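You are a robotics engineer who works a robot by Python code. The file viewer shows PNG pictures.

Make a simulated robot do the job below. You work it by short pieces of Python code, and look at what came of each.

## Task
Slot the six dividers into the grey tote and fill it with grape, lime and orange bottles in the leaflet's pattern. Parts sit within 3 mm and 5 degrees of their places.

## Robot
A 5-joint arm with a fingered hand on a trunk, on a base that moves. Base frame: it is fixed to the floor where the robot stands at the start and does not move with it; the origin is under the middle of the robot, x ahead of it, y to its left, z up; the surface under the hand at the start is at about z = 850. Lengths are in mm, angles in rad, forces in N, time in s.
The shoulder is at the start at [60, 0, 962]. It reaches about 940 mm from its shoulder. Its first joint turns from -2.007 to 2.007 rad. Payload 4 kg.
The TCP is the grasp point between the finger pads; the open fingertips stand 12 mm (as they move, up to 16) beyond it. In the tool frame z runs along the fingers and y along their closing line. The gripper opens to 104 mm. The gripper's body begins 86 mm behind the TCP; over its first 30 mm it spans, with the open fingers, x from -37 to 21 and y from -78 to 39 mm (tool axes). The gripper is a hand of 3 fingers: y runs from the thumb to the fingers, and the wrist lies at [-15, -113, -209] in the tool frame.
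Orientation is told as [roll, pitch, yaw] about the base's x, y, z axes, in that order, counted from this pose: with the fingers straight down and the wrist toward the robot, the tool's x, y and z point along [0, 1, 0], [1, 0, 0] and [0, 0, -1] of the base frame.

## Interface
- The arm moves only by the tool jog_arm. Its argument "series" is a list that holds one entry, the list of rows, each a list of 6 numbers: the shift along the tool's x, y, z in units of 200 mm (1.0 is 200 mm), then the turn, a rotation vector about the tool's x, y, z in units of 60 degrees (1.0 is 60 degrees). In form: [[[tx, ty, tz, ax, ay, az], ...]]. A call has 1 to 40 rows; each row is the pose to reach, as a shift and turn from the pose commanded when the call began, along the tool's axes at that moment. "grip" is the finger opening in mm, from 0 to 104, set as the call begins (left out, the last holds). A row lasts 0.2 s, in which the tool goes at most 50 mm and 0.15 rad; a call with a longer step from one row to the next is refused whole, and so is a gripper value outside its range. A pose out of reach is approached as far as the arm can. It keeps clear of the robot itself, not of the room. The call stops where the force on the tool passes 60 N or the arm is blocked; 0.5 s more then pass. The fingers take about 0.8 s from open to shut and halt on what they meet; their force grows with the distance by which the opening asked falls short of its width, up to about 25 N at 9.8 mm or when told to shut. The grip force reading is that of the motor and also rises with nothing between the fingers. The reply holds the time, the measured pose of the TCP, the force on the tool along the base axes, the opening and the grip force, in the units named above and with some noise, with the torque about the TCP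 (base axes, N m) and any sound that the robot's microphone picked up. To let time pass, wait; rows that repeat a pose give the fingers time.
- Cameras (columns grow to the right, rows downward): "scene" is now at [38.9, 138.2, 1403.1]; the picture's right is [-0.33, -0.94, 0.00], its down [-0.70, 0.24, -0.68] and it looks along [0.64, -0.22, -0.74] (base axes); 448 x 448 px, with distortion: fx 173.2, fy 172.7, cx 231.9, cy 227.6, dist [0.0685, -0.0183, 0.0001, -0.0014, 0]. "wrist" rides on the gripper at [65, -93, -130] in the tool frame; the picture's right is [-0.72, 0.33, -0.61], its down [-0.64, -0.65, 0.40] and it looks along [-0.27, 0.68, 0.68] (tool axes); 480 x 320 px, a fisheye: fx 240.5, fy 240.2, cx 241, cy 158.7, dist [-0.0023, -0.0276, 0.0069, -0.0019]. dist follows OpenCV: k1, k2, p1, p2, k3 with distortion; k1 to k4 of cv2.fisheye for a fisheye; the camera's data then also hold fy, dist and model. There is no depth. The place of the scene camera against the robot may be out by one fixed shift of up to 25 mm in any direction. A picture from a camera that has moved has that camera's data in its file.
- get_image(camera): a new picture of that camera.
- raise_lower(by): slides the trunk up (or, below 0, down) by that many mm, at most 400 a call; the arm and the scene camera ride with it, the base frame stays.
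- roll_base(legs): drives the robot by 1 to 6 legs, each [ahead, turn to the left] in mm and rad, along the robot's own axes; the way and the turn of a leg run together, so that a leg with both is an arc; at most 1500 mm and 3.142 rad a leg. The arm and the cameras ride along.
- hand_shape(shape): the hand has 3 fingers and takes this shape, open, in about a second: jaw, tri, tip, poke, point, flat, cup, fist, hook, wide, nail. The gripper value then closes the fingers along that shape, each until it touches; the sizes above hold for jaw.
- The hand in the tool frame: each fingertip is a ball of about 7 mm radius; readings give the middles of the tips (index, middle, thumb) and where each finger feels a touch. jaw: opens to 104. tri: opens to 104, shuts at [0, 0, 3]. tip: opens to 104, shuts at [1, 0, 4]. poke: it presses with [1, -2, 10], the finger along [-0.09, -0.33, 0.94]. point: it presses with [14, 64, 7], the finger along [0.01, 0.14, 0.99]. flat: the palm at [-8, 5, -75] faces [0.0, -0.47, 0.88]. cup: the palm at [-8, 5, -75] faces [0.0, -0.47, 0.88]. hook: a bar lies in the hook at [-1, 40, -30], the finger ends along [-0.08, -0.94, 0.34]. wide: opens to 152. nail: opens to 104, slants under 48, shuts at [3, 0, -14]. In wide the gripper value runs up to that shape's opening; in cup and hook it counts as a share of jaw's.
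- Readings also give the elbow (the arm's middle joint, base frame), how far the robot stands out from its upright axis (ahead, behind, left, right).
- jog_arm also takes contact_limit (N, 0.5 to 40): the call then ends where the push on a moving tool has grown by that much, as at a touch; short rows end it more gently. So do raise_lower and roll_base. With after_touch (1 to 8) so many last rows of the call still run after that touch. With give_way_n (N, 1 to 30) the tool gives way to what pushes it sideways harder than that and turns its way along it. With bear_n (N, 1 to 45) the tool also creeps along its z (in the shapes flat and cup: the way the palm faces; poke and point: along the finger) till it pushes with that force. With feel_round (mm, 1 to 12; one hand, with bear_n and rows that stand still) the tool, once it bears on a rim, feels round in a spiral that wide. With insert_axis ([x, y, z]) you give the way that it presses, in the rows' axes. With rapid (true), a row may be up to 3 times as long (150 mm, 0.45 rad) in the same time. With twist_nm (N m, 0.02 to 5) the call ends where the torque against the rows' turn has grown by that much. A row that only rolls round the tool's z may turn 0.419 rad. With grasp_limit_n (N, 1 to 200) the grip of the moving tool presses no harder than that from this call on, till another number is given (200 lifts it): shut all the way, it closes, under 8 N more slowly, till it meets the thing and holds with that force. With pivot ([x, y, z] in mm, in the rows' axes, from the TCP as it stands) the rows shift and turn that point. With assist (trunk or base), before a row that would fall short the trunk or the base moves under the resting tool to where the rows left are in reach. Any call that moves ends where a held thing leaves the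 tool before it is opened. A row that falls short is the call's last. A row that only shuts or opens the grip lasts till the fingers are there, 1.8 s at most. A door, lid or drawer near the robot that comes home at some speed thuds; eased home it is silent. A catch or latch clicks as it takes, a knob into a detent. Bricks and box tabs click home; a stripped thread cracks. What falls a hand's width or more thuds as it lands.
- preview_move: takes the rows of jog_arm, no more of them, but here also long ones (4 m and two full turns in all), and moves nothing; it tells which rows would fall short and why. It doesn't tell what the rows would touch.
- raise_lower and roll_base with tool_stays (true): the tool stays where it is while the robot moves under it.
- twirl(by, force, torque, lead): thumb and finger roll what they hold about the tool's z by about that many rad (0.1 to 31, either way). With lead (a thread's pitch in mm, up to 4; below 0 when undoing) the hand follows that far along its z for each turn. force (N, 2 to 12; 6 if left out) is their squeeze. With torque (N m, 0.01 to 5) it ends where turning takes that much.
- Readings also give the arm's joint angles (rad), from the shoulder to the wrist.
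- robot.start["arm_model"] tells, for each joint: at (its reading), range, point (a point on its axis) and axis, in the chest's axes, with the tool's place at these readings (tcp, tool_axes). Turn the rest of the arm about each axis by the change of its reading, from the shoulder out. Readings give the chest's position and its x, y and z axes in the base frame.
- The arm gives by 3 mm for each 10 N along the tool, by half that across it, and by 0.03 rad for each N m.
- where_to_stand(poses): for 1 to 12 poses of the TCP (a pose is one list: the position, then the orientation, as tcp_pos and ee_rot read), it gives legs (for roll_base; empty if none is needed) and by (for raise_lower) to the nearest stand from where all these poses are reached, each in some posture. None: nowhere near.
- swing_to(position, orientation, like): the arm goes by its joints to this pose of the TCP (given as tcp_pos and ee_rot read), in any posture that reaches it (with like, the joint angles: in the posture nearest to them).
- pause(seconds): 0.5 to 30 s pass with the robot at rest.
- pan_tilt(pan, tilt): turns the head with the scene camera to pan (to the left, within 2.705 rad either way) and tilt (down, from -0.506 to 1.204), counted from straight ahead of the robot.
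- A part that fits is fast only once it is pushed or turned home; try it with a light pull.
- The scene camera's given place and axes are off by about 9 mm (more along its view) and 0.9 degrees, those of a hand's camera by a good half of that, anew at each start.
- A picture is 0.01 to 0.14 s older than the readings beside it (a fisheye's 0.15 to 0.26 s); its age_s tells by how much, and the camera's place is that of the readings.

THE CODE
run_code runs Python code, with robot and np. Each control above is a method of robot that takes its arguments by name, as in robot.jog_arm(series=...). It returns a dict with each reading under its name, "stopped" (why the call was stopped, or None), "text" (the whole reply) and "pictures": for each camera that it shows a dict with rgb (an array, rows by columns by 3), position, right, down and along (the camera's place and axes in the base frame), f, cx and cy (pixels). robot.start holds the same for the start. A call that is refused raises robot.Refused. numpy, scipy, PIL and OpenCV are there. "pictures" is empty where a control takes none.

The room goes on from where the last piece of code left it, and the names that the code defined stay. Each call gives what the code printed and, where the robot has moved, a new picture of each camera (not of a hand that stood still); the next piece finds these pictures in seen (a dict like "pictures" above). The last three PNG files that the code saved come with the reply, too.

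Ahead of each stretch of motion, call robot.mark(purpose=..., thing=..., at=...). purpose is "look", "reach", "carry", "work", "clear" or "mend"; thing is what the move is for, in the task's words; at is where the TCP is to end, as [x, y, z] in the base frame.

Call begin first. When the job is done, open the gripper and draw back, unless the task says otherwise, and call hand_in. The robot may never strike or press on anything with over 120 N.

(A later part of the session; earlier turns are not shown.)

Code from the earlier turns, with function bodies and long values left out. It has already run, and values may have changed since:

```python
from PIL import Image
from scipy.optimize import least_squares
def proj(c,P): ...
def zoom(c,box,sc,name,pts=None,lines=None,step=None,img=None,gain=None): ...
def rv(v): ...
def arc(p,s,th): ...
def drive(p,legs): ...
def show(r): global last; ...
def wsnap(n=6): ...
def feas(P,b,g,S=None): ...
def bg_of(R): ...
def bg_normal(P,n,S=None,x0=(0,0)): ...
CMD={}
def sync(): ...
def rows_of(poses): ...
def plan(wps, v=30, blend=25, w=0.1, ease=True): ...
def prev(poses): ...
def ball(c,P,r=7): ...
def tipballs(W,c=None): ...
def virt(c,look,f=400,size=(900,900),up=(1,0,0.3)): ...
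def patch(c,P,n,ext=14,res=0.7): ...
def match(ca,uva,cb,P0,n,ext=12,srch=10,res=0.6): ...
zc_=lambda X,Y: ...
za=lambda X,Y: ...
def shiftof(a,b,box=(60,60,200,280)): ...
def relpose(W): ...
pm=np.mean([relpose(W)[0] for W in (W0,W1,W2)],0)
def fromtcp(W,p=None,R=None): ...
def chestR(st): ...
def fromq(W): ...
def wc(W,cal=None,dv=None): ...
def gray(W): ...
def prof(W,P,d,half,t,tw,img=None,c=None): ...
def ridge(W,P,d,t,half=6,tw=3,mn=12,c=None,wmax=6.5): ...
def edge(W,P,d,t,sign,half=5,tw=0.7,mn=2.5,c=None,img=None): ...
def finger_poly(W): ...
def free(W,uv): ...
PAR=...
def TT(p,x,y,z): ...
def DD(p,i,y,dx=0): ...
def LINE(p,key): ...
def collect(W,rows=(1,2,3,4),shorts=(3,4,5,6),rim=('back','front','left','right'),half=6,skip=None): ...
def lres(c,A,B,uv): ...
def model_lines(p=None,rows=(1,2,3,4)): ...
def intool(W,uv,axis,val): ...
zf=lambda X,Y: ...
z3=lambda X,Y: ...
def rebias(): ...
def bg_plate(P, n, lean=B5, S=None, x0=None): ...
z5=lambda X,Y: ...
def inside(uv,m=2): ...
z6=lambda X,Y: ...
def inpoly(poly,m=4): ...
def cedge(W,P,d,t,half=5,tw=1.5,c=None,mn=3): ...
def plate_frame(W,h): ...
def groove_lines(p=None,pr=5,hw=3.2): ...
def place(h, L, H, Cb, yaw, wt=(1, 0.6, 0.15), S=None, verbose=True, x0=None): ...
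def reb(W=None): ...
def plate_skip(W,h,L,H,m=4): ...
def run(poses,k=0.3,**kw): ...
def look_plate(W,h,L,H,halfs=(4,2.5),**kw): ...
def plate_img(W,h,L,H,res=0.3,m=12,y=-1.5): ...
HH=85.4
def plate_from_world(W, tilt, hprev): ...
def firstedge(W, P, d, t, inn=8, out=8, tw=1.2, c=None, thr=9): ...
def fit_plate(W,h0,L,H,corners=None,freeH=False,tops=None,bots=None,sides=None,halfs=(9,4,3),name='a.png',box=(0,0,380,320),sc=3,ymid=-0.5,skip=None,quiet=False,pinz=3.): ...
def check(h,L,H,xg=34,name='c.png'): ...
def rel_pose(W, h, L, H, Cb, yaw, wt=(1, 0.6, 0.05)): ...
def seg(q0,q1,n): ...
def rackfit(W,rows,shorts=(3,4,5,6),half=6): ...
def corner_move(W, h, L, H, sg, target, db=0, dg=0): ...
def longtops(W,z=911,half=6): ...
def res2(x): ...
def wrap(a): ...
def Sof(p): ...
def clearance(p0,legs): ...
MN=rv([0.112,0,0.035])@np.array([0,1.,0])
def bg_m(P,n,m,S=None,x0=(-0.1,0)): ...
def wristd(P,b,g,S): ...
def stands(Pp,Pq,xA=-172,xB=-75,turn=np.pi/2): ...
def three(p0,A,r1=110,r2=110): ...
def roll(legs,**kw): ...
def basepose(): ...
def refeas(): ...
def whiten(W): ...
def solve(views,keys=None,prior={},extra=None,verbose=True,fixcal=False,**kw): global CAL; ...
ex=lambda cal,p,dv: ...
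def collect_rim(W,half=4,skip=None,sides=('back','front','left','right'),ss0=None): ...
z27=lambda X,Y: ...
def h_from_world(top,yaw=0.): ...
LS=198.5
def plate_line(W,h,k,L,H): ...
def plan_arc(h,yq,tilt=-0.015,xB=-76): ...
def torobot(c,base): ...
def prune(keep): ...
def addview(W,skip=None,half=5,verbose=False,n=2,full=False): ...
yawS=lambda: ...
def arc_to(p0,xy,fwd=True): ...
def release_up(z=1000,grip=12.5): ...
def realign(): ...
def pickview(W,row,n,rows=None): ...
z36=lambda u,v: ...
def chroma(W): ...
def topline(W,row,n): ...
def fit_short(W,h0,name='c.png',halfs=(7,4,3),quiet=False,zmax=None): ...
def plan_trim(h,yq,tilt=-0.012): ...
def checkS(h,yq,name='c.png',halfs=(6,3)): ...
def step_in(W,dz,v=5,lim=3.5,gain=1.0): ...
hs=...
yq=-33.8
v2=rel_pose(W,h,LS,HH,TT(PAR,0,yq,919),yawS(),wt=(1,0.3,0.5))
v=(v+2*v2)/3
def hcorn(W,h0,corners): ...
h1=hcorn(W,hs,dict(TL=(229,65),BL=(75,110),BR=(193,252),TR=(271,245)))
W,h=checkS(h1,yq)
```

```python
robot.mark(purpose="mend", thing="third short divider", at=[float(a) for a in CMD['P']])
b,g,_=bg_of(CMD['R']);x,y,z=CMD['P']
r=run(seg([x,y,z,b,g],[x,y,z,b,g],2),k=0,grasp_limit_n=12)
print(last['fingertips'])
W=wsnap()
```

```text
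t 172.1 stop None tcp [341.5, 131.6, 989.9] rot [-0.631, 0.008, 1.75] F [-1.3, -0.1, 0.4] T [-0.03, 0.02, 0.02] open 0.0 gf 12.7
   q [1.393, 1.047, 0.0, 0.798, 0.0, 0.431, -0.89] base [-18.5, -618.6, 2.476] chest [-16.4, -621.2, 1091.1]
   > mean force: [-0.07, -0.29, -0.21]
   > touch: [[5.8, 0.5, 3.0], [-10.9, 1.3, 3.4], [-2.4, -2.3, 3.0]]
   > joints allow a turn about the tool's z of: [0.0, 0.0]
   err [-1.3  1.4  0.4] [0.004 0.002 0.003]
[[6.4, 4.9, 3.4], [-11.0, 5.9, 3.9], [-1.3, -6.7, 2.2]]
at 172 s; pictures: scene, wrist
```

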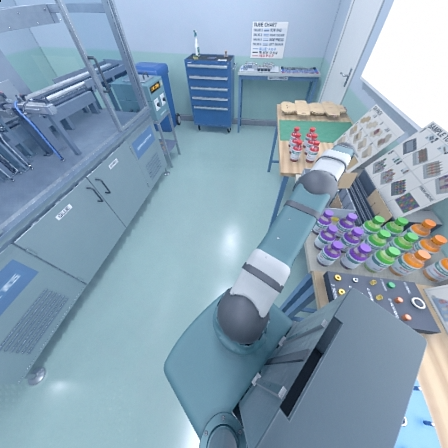

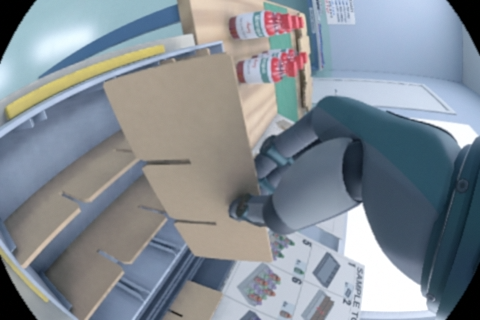

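```python
h1=hcorn(W,hs,dict(TL=(231,53),BL=(103,82),BR=(194,255),TR=(273,263)));print(h1.round(2))
W,h=checkS(h1,yq)
v=rel_pose(W,h,LS,HH,TT(PAR,0,yq,919),yawS(),wt=(1,0.6,0.1));v2=rel_pose(W,h,LS,HH,TT(PAR,0,yq,919),yawS(),wt=(1,0.3,0.5));lg,B=plan_trim(h,yq)
```

```text
[ -8.23   1.8  -15.     0.15   0.65  -0.  ]
rim {'back': 4, 'front': 12, 'left': 1, 'right': 6} med 0.07 bad 0 dv [-1.13 -1.28 -0.89] [-0.002  0.005 -0.003]
plate in tool [ -7.6   3.2 -13.9] [ 0.177  0.651 -0.009] rms 0.14 good {'topf': 6, 'bot': 18, 'L': 10, 'R': 10} bad 2
  world top [ 337.8  133.3 1004.7] X [-0.992 -0.129  0.022] Z [ 0.001 -0.179 -0.984]
  near corner (gap, dy, dz) [ -0.3 -23.8  26.9] far corner [ 2.8  2.4 22.5]
cmd [351.2 127.9 988.3] [-0.327 -0.693] from [342.8 130.2 989.5] [-0.215 -0.894] yaw err -0.0014 lean 0.0011 tilt 0.0971
cmd [348.2 123.5 988.6] [-0.406 -0.713] from [342.8 130.2 989.5] [-0.215 -0.894] yaw err -0.0177 lean 0.0607 tilt 0.0432
trim [59.5] B [ -63.08 -584.27    2.47] tcp [341.153 128.206 985.395  -0.381  -0.796] wrist,az [630.685   1.   ]
at 172 s; pictures: c.png
```

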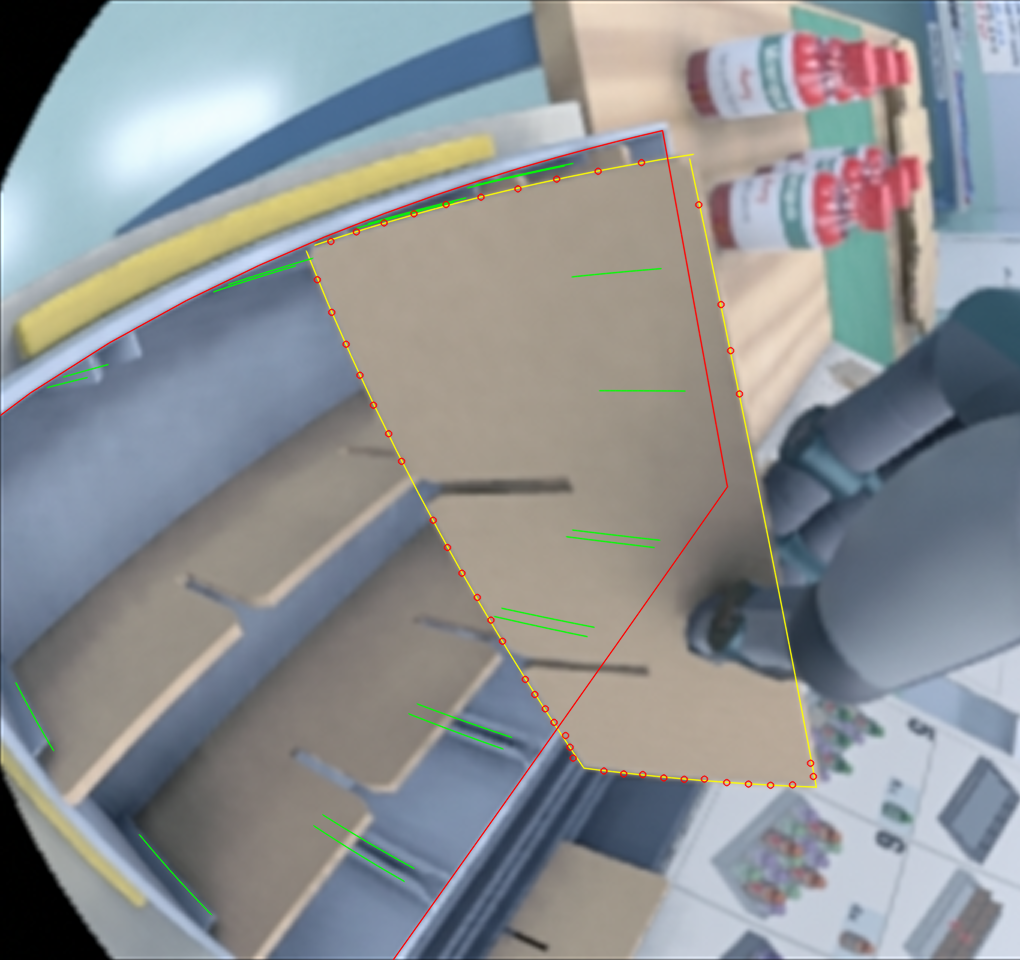

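```python
robot.mark(purpose="carry", thing="third short divider", at=[342.0,129.0,899.0])
r=roll([[60.,0.]],contact_limit=4)
print(last['fingertips'])
W,h=checkS(h,yq)
v=rel_pose(W,h,LS,HH,TT(PAR,0,yq,919),yawS(),wt=(1,0.6,0.1));v2=rel_pose(W,h,LS,HH,TT(PAR,0,yq,919),yawS(),wt=(1,0.3,0.5));lg,B=plan_trim(h,yq)
```

```text
t 174.0 stop None tcp [294.9, 167.9, 988.9] rot [-0.631, 0.008, 1.75] F [1.4, -0.7, -0.2] T [-0.01, 0.02, -0.01] open 0.0 gf 11.4
   q [1.393, 1.047, 0.0, 0.798, 0.0, 0.431, -0.89] base [-62.5, -583.4, 2.473] chest [-61.8, -584.7, 1092.6]
   > touch: [[5.6, 1.8, 3.6], [-10.7, -0.5, 3.1], [-0.5, -1.8, 3.3]]
   base [ -61.8   -584.7      2.472] cmd-meas [-0.004 -0.002 -0.002]
[[5.5, 5.7, 3.7], [-11.9, 5.0, 3.6], [0.0, -7.0, 2.8]]
rim {'back': 4, 'front': 6} med 0.12 bad 0 dv [-2.51  1.04  0.63] [ 0.002  0.002 -0.001]
plate in tool [ -6.2   1.6 -15.2] [0.098 0.598 0.131] rms 0.14 good {'topf': 7, 'bot': 7, 'L': 8} bad 3
  world top [ 288.3  169.9 1005.4] X [-0.999 -0.026 -0.035] Z [ 0.036 -0.053 -0.998]
  near corner (gap, dy, dz) [-47.8  33.6  20.9] far corner [48.7 39.5 27.7]
cmd [338.2 126.2 987.2] [-0.305 -0.957] from [296.2 166.5 988.5] [-0.215 -0.893] yaw err 0.0016 lean -0.0027 tilt -0.1235
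cmd [343.1 132.4 987.1] [-0.193 -0.931] from [296.2 166.5 988.5] [-0.215 -0.893] yaw err 0.0130 lean -0.0880 tilt -0.0474
trim [-74.4] B [  -3.46 -630.84    2.47] tcp [342.163 128.456 985.286  -0.256  -0.826] wrist,az [662.274   1.092]
at 174 s; pictures: scene, wrist, c.png
```

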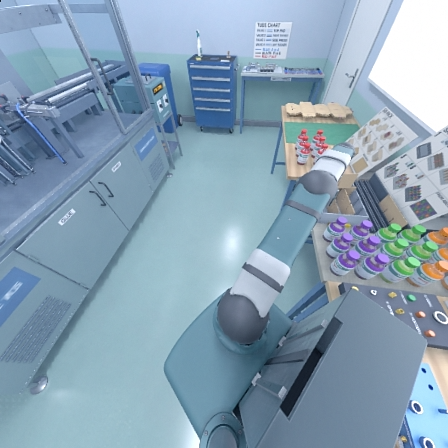

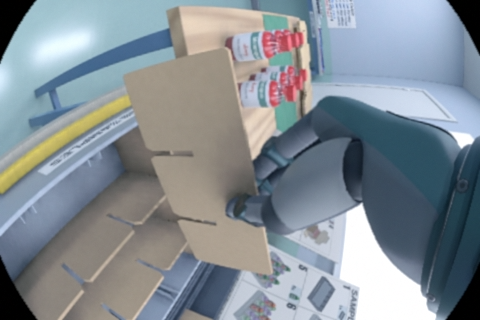

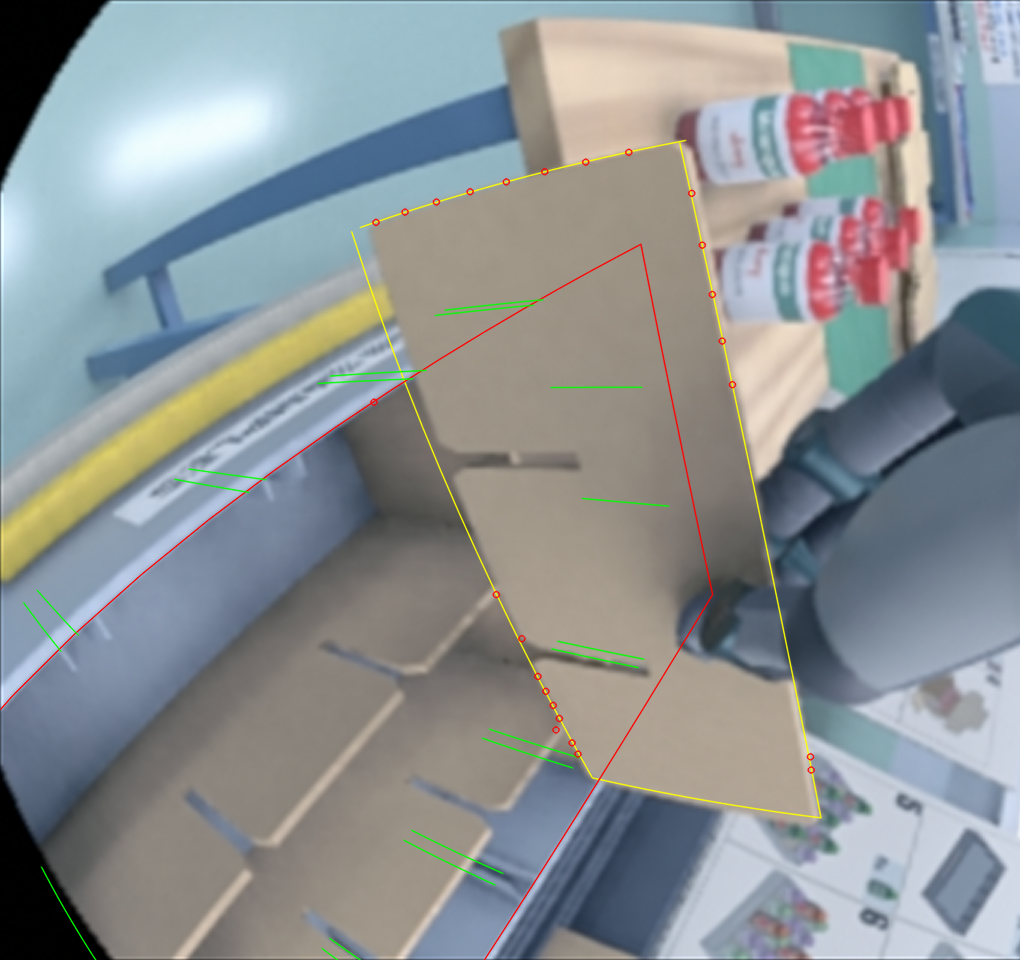

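```python
h1=hcorn(W,hs,dict(TL=(229,47.5),BL=(122,76.5),BR=(196,257),TR=(271,271.5)));print(h1.round(2))
W,h=checkS(h1,yq,halfs=(4,3))
v=rel_pose(W,h,LS,HH,TT(PAR,0,yq,919),yawS(),wt=(1,0.6,0.1));v2=rel_pose(W,h,LS,HH,TT(PAR,0,yq,919),yawS(),wt=(1,0.3,0.5));lg,B=plan_trim(h,yq)
```

```text
[ -6.72   4.68 -12.7    0.1    0.6    0.15]
rim {'back': 4, 'front': 7} med 0.09 bad 0 dv [-2.53  1.05  0.6 ] [ 0.002  0.002 -0.001]
plate in tool [ -5.8   0.8 -14.5] [0.07  0.596 0.174] rms 0.12 good {'topf': 9, 'bot': 19, 'L': 10, 'R': 9} bad 2
  world top [ 288.4  169.2 1004.6] X [-0.999  0.006 -0.034] Z [ 0.034 -0.015 -0.999]
  near corner (gap, dy, dz) [-47.8  39.3  20. ] far corner [48.6 38.9 26.8]
cmd [337.2 126.5 987.9] [-0.275 -0.997] from [296.2 166.5 988.5] [-0.215 -0.893] yaw err 0.0016 lean -0.0029 tilt -0.1338
cmd [342.6 133.3 987.9] [-0.153 -0.97 ] from [296.2 166.5 988.5] [-0.215 -0.893] yaw err 0.0133 lean -0.0969 tilt -0.0524
trim [-86.8] B [   6.26 -638.53    2.47] tcp [342.01  128.684 986.095  -0.222  -0.85 ] wrist,az [670.988   1.108]
at 174 s; pictures: c.png
```

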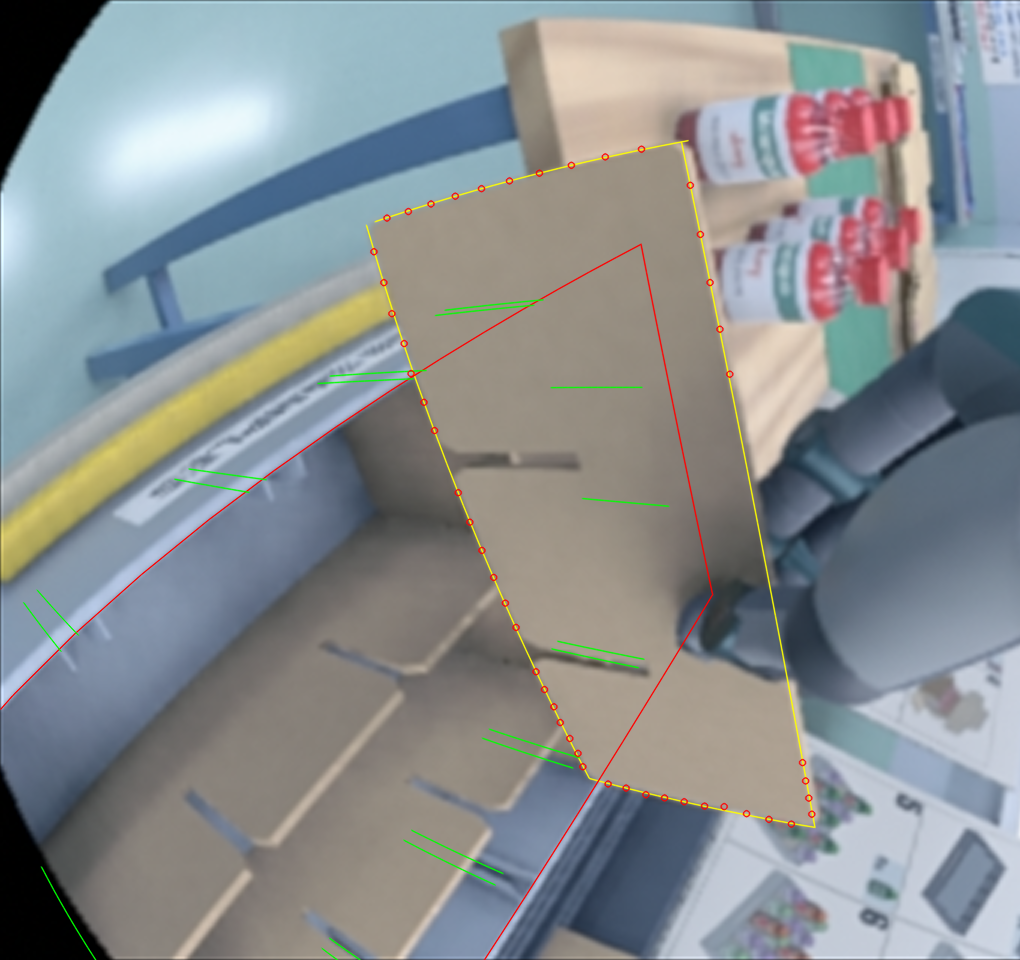

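```python
p0=basepose();s=-76.;B=arc(p0,s,0);b,g,_=bg_of(CMD['R']);Cb=TT(PAR,0,yq,920)
v=place(h,LS,HH,Cb,yawS(),wt=(1,0.3,0.5),S=Sof(B),x0=np.r_[Cb+[0,0,75],b,g]);print(B,wristd(v[:3],v[3],v[4],Sof(B)))
vn=v.copy();vn[:2]-=B[:2]-p0[:2];print(vn)
r=run(plan([[*vn,6]],w=0.03),k=0)
print(last['fingertips'])
W,h=checkS(h,yq);plan_trim(h,yq)
```

```text
place: tcp [341.8 130.  990.2] b,g [-0.206 -0.862] yaw err 0.0035 lean -0.0184 tilt -0.0128
[  -2.187 -631.841    2.472] (np.float64(673.6334722076282), np.float64(1.0965823523965785))
[282.202 177.183 990.163  -0.206  -0.862]
t 175.8 stop None tcp [281.1, 179.7, 993.6] rot [-0.611, -0.001, 1.747] F [0.3, 0.0, 0.2] T [0.01, 0.0, -0.02] open 0.0 gf 11.5
   q [1.372, 1.065, 0.0, 0.756, 0.0, 0.464, -0.859] base [-62.4, -583.4, 2.472] chest [-62.0, -584.6, 1092.6]
   > touch: [[6.0, 2.2, 3.5], [-9.7, -0.1, 3.2], [-1.2, -2.4, 3.5]]
   > joints allow a turn about the tool's z of: [0.0, 0.0]
   err [-1.1  2.5  3.4] [ 0.007 -0.002 -0.001]
[[5.5, 5.7, 3.7], [-11.9, 5.0, 3.6], [0.0, -7.0, 2.8]]
rim {'back': 3, 'front': 6} med 0.16 bad 0 dv [-1.31  0.04 -1.1 ] [-0.     0.005 -0.002]
plate in tool [ -5.6   1.1 -14.6] [0.074 0.596 0.161] rms 0.13 good {'topf': 9, 'bot': 18, 'L': 10, 'R': 9} bad 3
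  world top [ 276.   180.2 1007.7] X [-1.    -0.001 -0.009] Z [ 0.009 -0.02  -1.   ]
  near corner (gap, dy, dz) [-62.5  49.2  25.5] far corner [63.2 50.  27.3]
trim [-81.2] B [   1.65 -635.02    2.47] tcp [342.288 128.496 986.141  -0.229  -0.845] wrist,az [668.626   1.1  ]
at 176 s; pictures: scene, wrist, c.png
```

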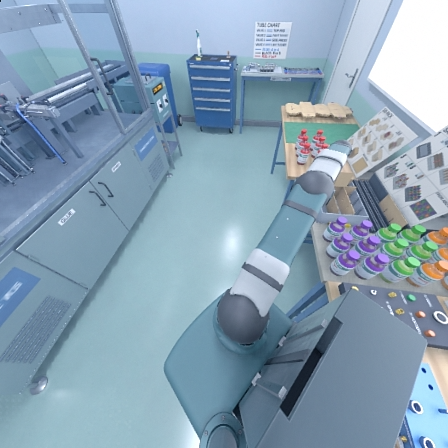

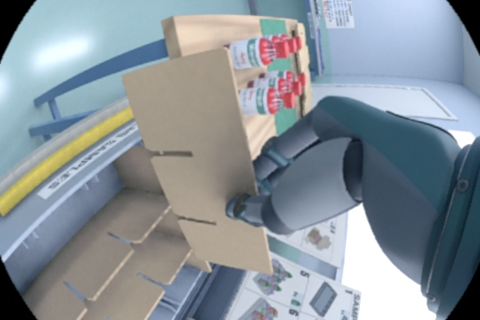

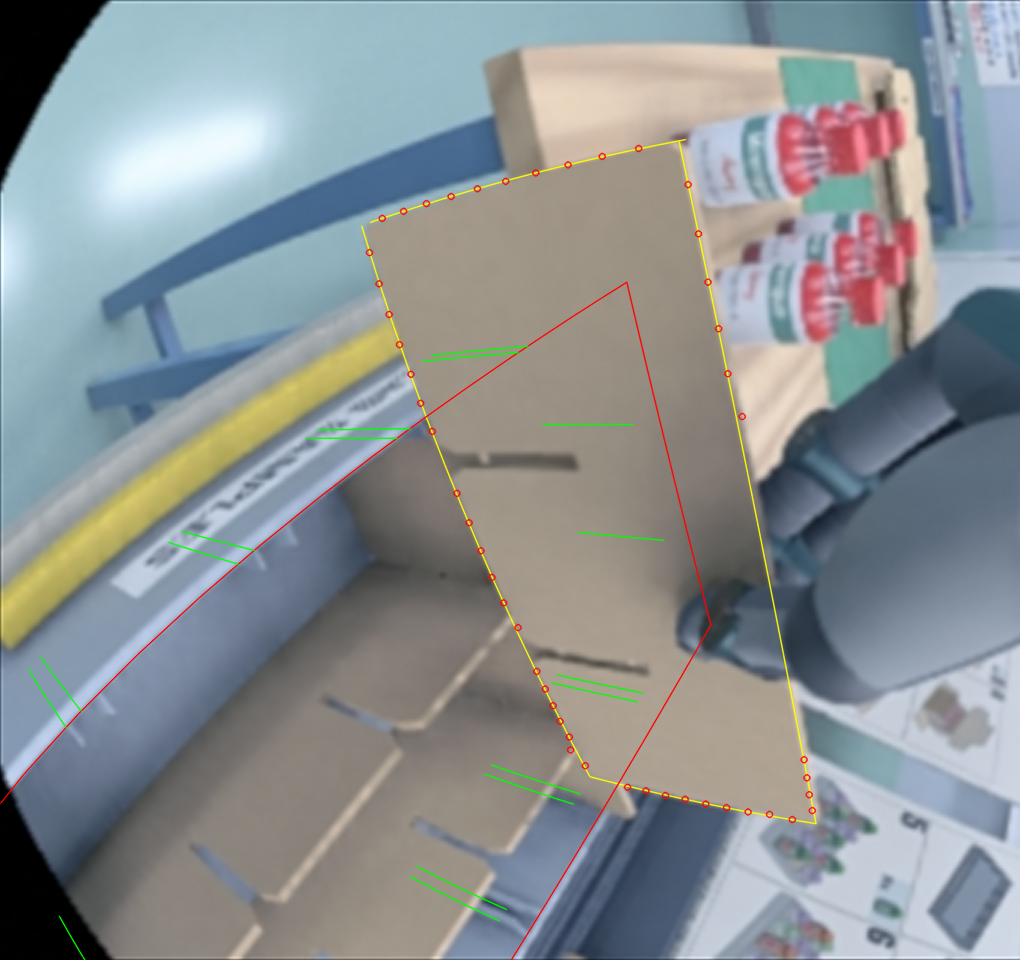

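```python
r=roll([[-79.5,0.]],contact_limit=4)
print(last['fingertips'])
W,h=checkS(h,yq)
```

```text
t 178.0 stop None tcp [341.5, 131.1, 991.6] rot [-0.61, 0.0, 1.749] F [0.2, 0.5, -0.2] T [-0.02, 0.0, 0.04] open 0.0 gf 12.4
   q [1.372, 1.066, 0.0, 0.754, 0.0, 0.464, -0.859] base [-0.1, -634.2, 2.474] chest [0.5, -633.6, 1091.6]
   > touch: [[6.6, 1.5, 4.1], [-9.8, -0.6, 2.8], [-0.6, -2.3, 3.2]]
   base [   0.5   -633.6      2.473] cmd-meas [-0.006  0.001 -0.   ]
[[5.5, 5.7, 3.7], [-11.9, 5.0, 3.6], [0.0, -7.0, 2.8]]
rim {'back': 4, 'front': 5, 'right': 6} med 0.07 bad 0 dv [ 0.19 -2.9  -0.71] [-0.004  0.003 -0.002]
plate in tool [ -5.6   1.5 -14.3] [0.077 0.595 0.162] rms 0.18 good {'topf': 9, 'bot': 20, 'L': 10, 'R': 9} bad 2
  world top [ 337.9  129.1 1005.9] X [-1.    -0.002 -0.013] Z [ 0.013 -0.028 -1.   ]
  near corner (gap, dy, dz) [-0.1 -2.4 23.3] far corner [ 0.8 -1.4 25.8]
at 178 s; pictures: scene, wrist, c.png
```

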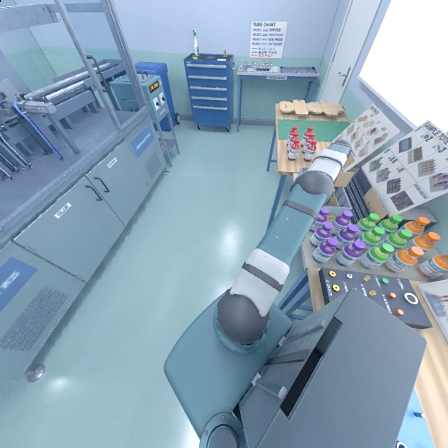

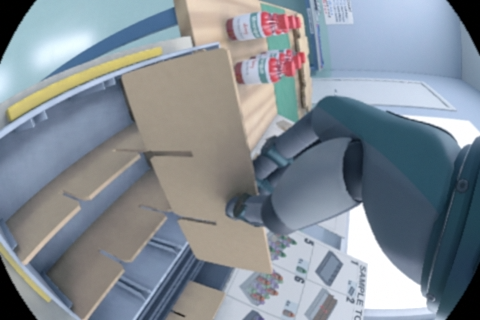

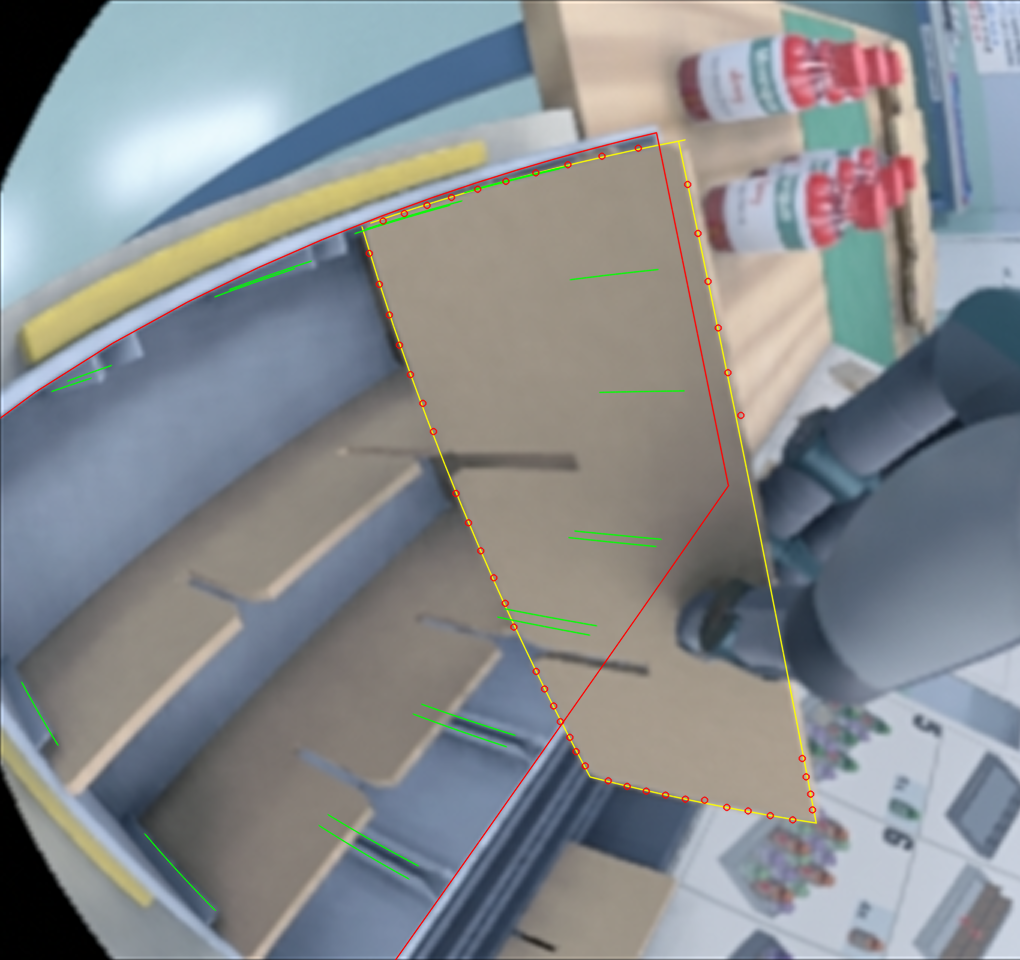

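```python
print(CMD['P'],last['tcp_pos'])
W['near'][1]-=1.0;W['far'][1]-=1.0
r=step_in(W,5.5);print(last['fingertips'])
W,h=checkS(h,yq)
```

```text
[342.605 128.583 988.164] [341.5, 131.1, 991.6]
step 0.5 3.6 -17.8
t 179.8 stop None tcp [343.5, 134.4, 973.6] rot [-0.61, -0.002, 1.749] F [0.2, -0.9, -0.7] T [0.02, -0.02, 0.02] open 0.0 gf 11.7
   q [1.372, 1.105, 0.0, 0.731, 0.0, 0.449, -0.859] base [-0.2, -634.1, 2.474] chest [0.8, -633.7, 1091.6]
   > touch: [[5.8, 1.4, 5.0], [-11.4, 0.0, 3.7], [-1.0, -2.6, 2.4]]
   > joints allow a turn about the tool's z of: [0.0, 0.0]
   err [0.4 2.2 3.3] [ 0.008 -0.001 -0.003]
[[5.5, 5.7, 3.7], [-12.2, 4.7, 4.2], [0.0, -7.0, 2.8]]
rim {'back': 3, 'front': 4, 'right': 5} med 0.05 bad 0 dv [-2.39 -2.01 -0.45] [-0.003  0.006 -0.003]
plate in tool [ -6.    1.7 -14.2] [0.091 0.609 0.156] rms 0.15 good {'topf': 8, 'bot': 18, 'L': 7, 'R': 10} bad 5
  world top [337.8 133.5 988.3] X [-1.    -0.002  0.004] Z [-0.004 -0.041 -0.999]
  near corner (gap, dy, dz) [-1.7  0.8  7.4] far corner [2.4 1.9 6.6]
at 180 s; pictures: scene, wrist, c.png
```

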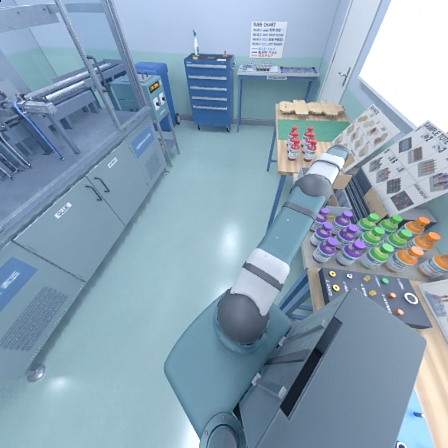

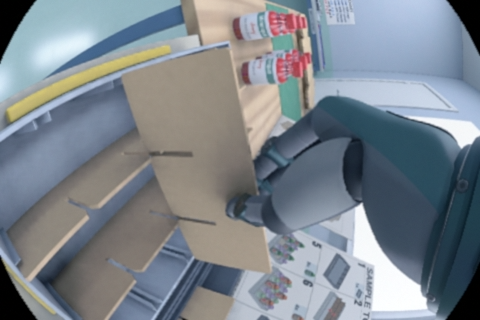

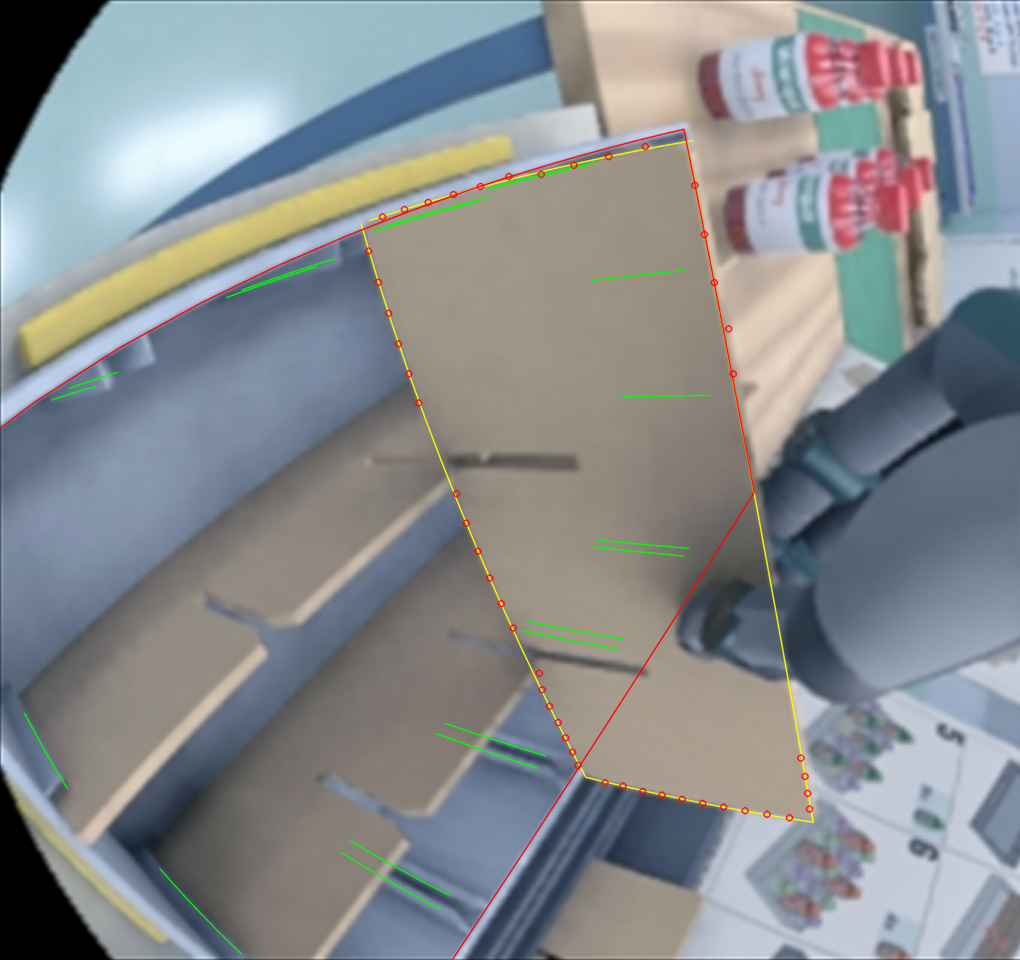

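```python
O,R=plate_frame(W,h)
a=zoom(wc(W),(95,50,175,110),10,None);b_=zoom(wc(W),(95,50,175,110),10,None,lines=[(*plate_line(W,h,k,LS,HH),(255,255,0)) for k in('bot','L')]+model_lines(rows=())[:1]+model_lines(rows=())[2:4])
c_=zoom(wc(W),(155,228,235,288),10,None,lines=[(*plate_line(W,h,k,LS,HH),(255,255,0)) for k in('bot','R')]+model_lines(rows=())[:1]+model_lines(rows=())[2:4]+groove_lines()[4:]);d_=zoom(wc(W),(155,228,235,288),10,None)
Image.fromarray(np.vstack([np.hstack([a,b_]),np.hstack([d_,c_])])).save('z.png')
```

```text
at 180 s; pictures: z.png
```

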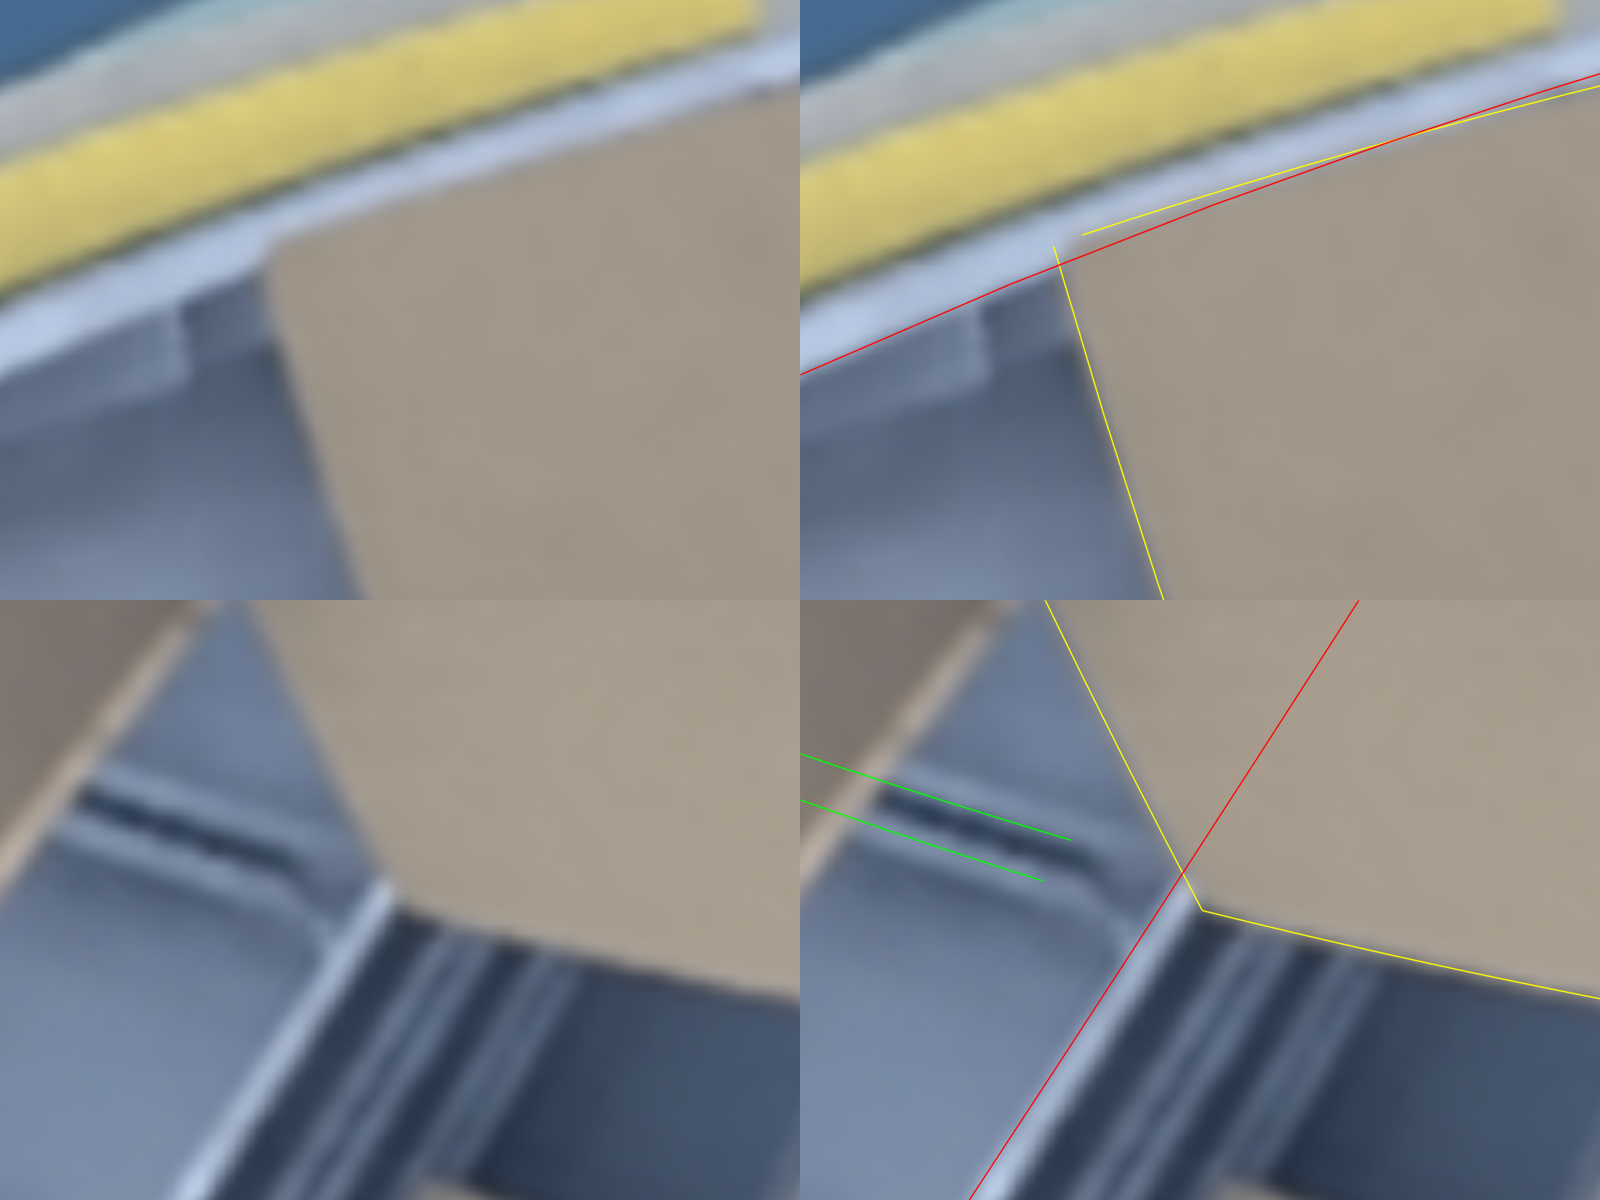

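```python
r=step_in(W,-12,v=3.5,lim=3.5,gain=1.0);print(last['fingertips'])
W,h=checkS(h,yq)
```

```text
step 2.0 -0.7 -18.6
t 181.3 stop None tcp [345.4, 133.4, 955.5] rot [-0.61, 0.0, 1.747] F [-0.2, 0.2, -0.1] T [-0.03, -0.03, -0.01] open 0.0 gf 12.2
   q [1.374, 1.129, 0.0, 0.737, 0.0, 0.419, -0.86] base [-0.2, -634.1, 2.474] chest [0.8, -633.7, 1091.6]
   > touch: [[5.7, 1.7, 3.7], [-11.3, 0.0, 3.3], [-0.6, -1.9, 3.6]]
   > joints allow a turn about the tool's z of: [0.0, 0.0]
   err [0.3 1.9 3.8] [ 0.006 -0.001 -0.003]
[[5.5, 5.7, 3.7], [-12.2, 4.7, 4.2], [0.0, -7.0, 2.8]]
rim {'back': 3, 'front': 10, 'left': 9, 'right': 3} med 0.1 bad 0 dv [-1.21 -1.31  1.62] [ 0.     0.002 -0.   ]
plate in tool [ -5.9   1.7 -14.4] [0.092 0.61  0.16 ] rms 0.12 good {'topf': 10, 'bot': 16, 'L': 9, 'R': 9} bad 3
  world top [340.6 133.1 972.3] X [-1.     0.002  0.   ] Z [-0.    -0.039 -0.999]
  near corner (gap, dy, dz) [ 1.4  1.  -9. ] far corner [-0.8  1.3 -9. ]
at 181 s; pictures: scene, wrist, c.png
```

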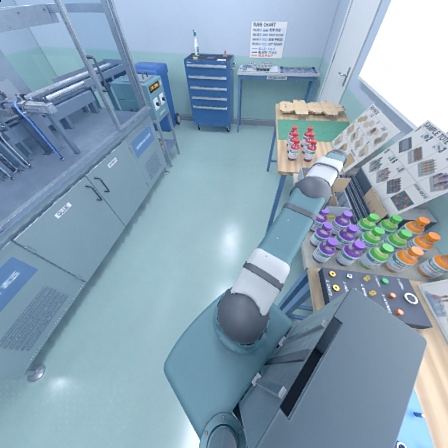

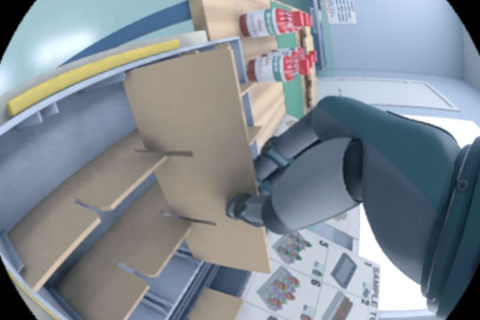

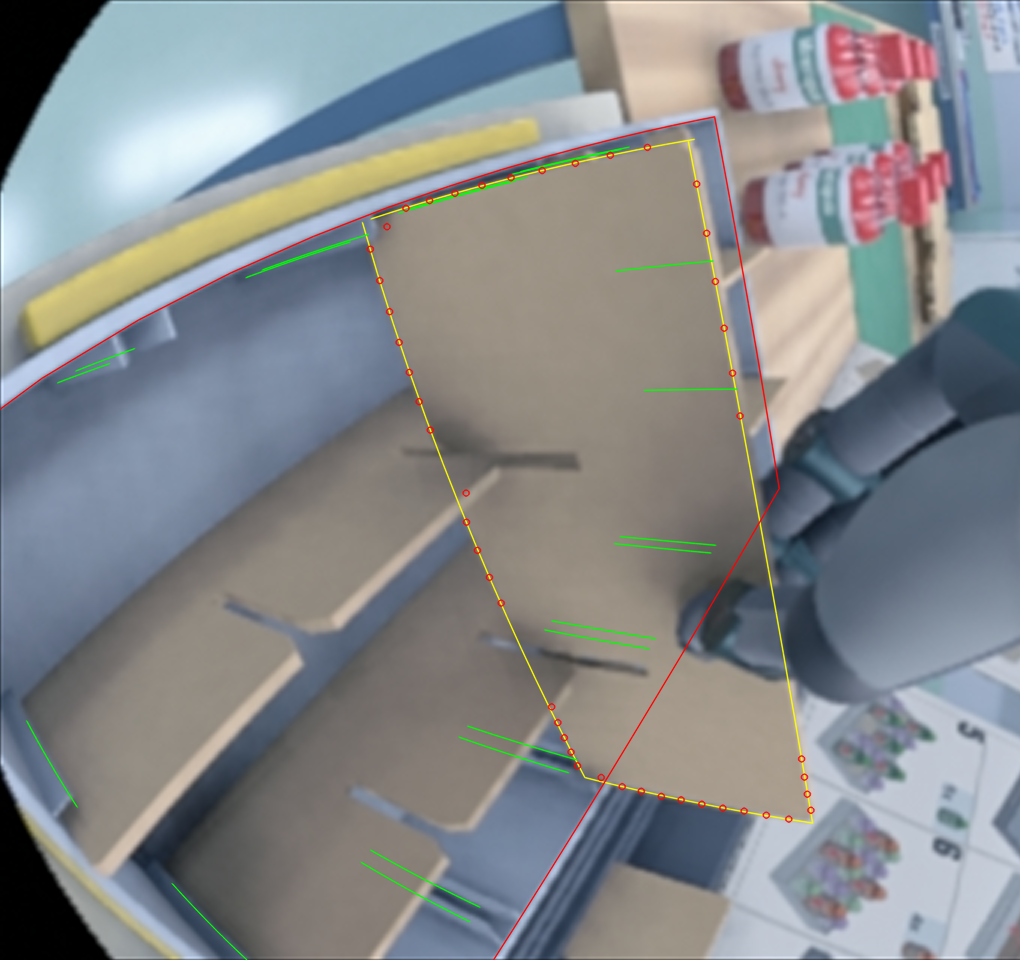

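```python
b,g,_=bg_of(CMD['R']);x,y,z=CMD['P']
r=run(plan([[x-0.4,y-1.3,z-20,b,g,5],[x-0.6,y-3.3,z-54,b,g,5],[x-0.6,y-3.5,z-67,b,g,2.5]],blend=2,ease=False),contact_limit=5,k=0)
print(last['fingertips'])
```

```text
t 184.8 stop stopped in row 15: the force on the tool changed by as much as was asked; the commanded pose now lies on the row's line, as far along as the tool got tcp [344.3, 131.1, 897.9] rot [-0.611, -0.003, 1.747] F [-0.6, -0.2, 3.3] T [0.02, -0.01, 0.0] open 0.0 gf 12.0
   q [1.375, 1.19, 0.0, 0.785, 0.0, 0.307, -0.86] base [-0.1, -634.1, 2.474] chest [0.7, -634.0, 1091.6]
   > touch: [[5.3, 2.2, 4.4], [-10.2, 0.5, 3.0], [-1.1, -2.5, 3.3]]
   > joints allow a turn about the tool's z of: [0.0, 0.0]
   > stopped in row 15: the force on the tool changed by as much as was asked; the commanded pose now lies on the row's line, as far along as the tool got
   err [-0.2  2.8  0.5] [ 0.009 -0.002 -0.002]
[[5.5, 5.7, 3.7], [-11.2, 5.2, 4.0], [0.0, -7.0, 2.8]]
at 185 s; pictures: scene, wrist
```

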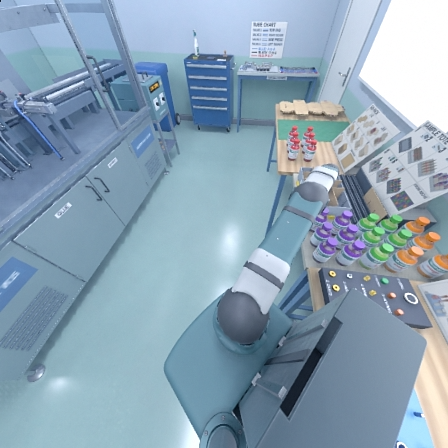

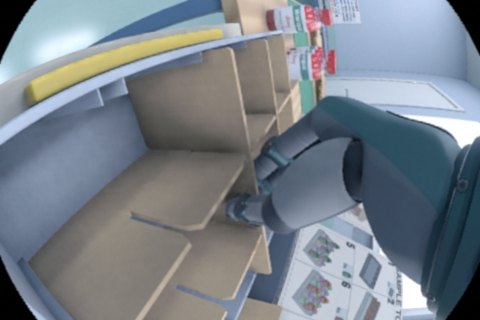

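```python
W=wsnap();addview(W,plate_skip(W,h,LS,HH),half=4);O,R=plate_frame(W,h);print(O,R[:,0])
tl=[(TT(PAR,-99,o,911.4),TT(PAR,99,o,911.4),(255,255,0)) for o in(101.4,33.8,-33.8)]+[(TT(PAR,o,-166,911.4),TT(PAR,o,166,911.4),(255,255,0)) for o in(-33.8,33.8)]
a=zoom(wc(W),(190,30,310,290),4.5,None,gain=(60,220));b_=zoom(wc(W),(190,30,310,290),4.5,None,lines=tl)
Image.fromarray(np.hstack([a,b_])).save('z.png')
```

```text
rim {'back': 3, 'front': 8} med 0.1 bad 0 dv [-0.71 -0.03 -1.12] [-0.     0.003 -0.001]
[340.007 132.084 911.954] [-1.     0.003  0.001]
at 185 s; pictures: z.png
```

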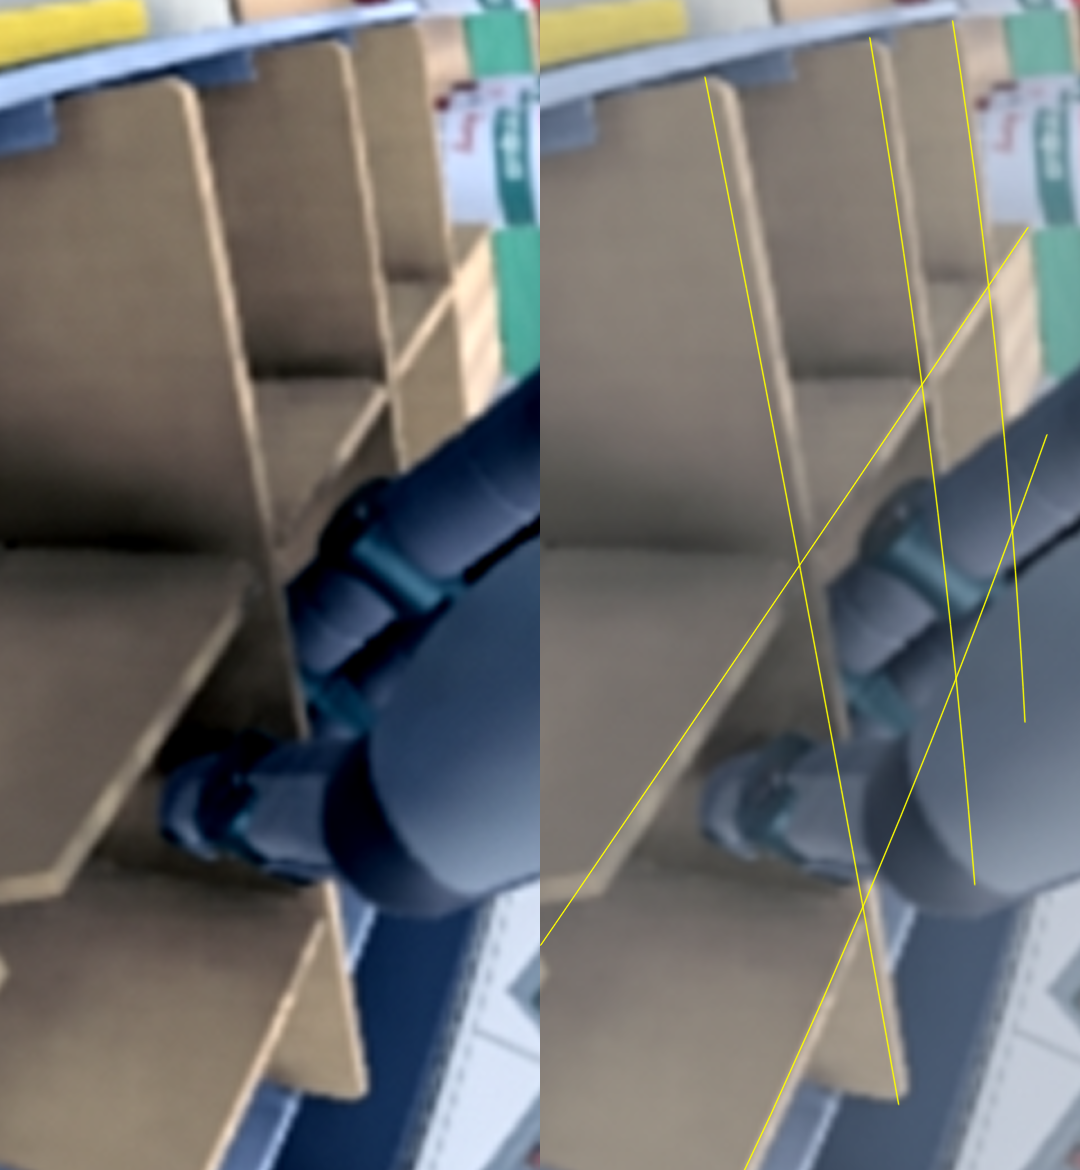

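```python
H3=h.copy()
robot.mark(purpose="clear", thing="third short divider", at=[float(CMD['P'][0]),float(CMD['P'][1]),1005.0])
r=release_up(z=1005)
for yA in(450,470,500,530):
    lg=arc_to(basepose(),[-172,yA]);A=drive(basepose(),lg);S=Sof(A);Pz=np.array([575.5,54,899.]);b,g=bg_m(Pz,[1,-0.003,0],MN,S,(-0.3,-0.9));R,az=feas(Pz,b,g,S)
    c=basepose();D=rv([0,0,lg[0][1]]);Pn=np.r_[A[:2],0]+D@(CMD['P']-np.r_[c[:2],0])
    print(yA,np.round(lg,3),A.round(2),clearance(basepose(),lg),round(b,3),round(g,3),np.round(wristd(Pz,b,g,S),2),'cam',(Pz+R@pm).round(0),'tcp after',Pn.round(0))
W=wsnap();addview(W);WB5=W
zoom(wc(W),(0,0,340,320),3,'z.png',lines=tl);
```

```text
t 187.9 stop None tcp [343.7, 129.5, 1006.1] rot [-0.611, -0.001, 1.747] F [0.6, 0.0, 0.4] T [0.0, -0.02, -0.03] open 12.2 gf 0.3
   q [1.375, 1.056, 0.0, 0.733, 0.0, 0.494, -0.86] base [-0.2, -634.1, 2.474] chest [0.7, -633.7, 1091.6]
   > joints allow a turn about the tool's z of: [0.0, 0.0]
   err [-0.8  1.2  1.1] [ 0.007 -0.002 -0.002]
450 [[1205.606   -1.488]] [-172.    450.      0.98] (32, 204) -0.28 -0.828 [675.35  -0.54] cam [466. 173. 959.] tcp after [ 616.  170. 1005.]
470 [[1228.203   -1.494]] [-172.    470.      0.98] (34, 204) -0.296 -0.86 [682.95  -0.56] cam [466. 175. 955.] tcp after [ 615.  186. 1005.]
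500 [[1262.124   -1.502]] [-172.    500.      0.97] (40, 204) -0.32 -0.907 [694.85  -0.59] cam [466. 177. 950.] tcp after [ 612.  210. 1005.]
530 [[1296.073   -1.51 ]] [-172.    530.      0.96] (48, 204) -0.347 -0.954 [707.31  -0.61] cam [466. 179. 944.] tcp after [ 610.  234. 1005.]
rim {'back': 9, 'front': 13, 'left': 14, 'right': 7} med 0.11 bad 0 dv [ 0.17 -2.04 -3.44] [-0.005  0.005 -0.003]
at 188 s; pictures: scene, wrist, z.png
```

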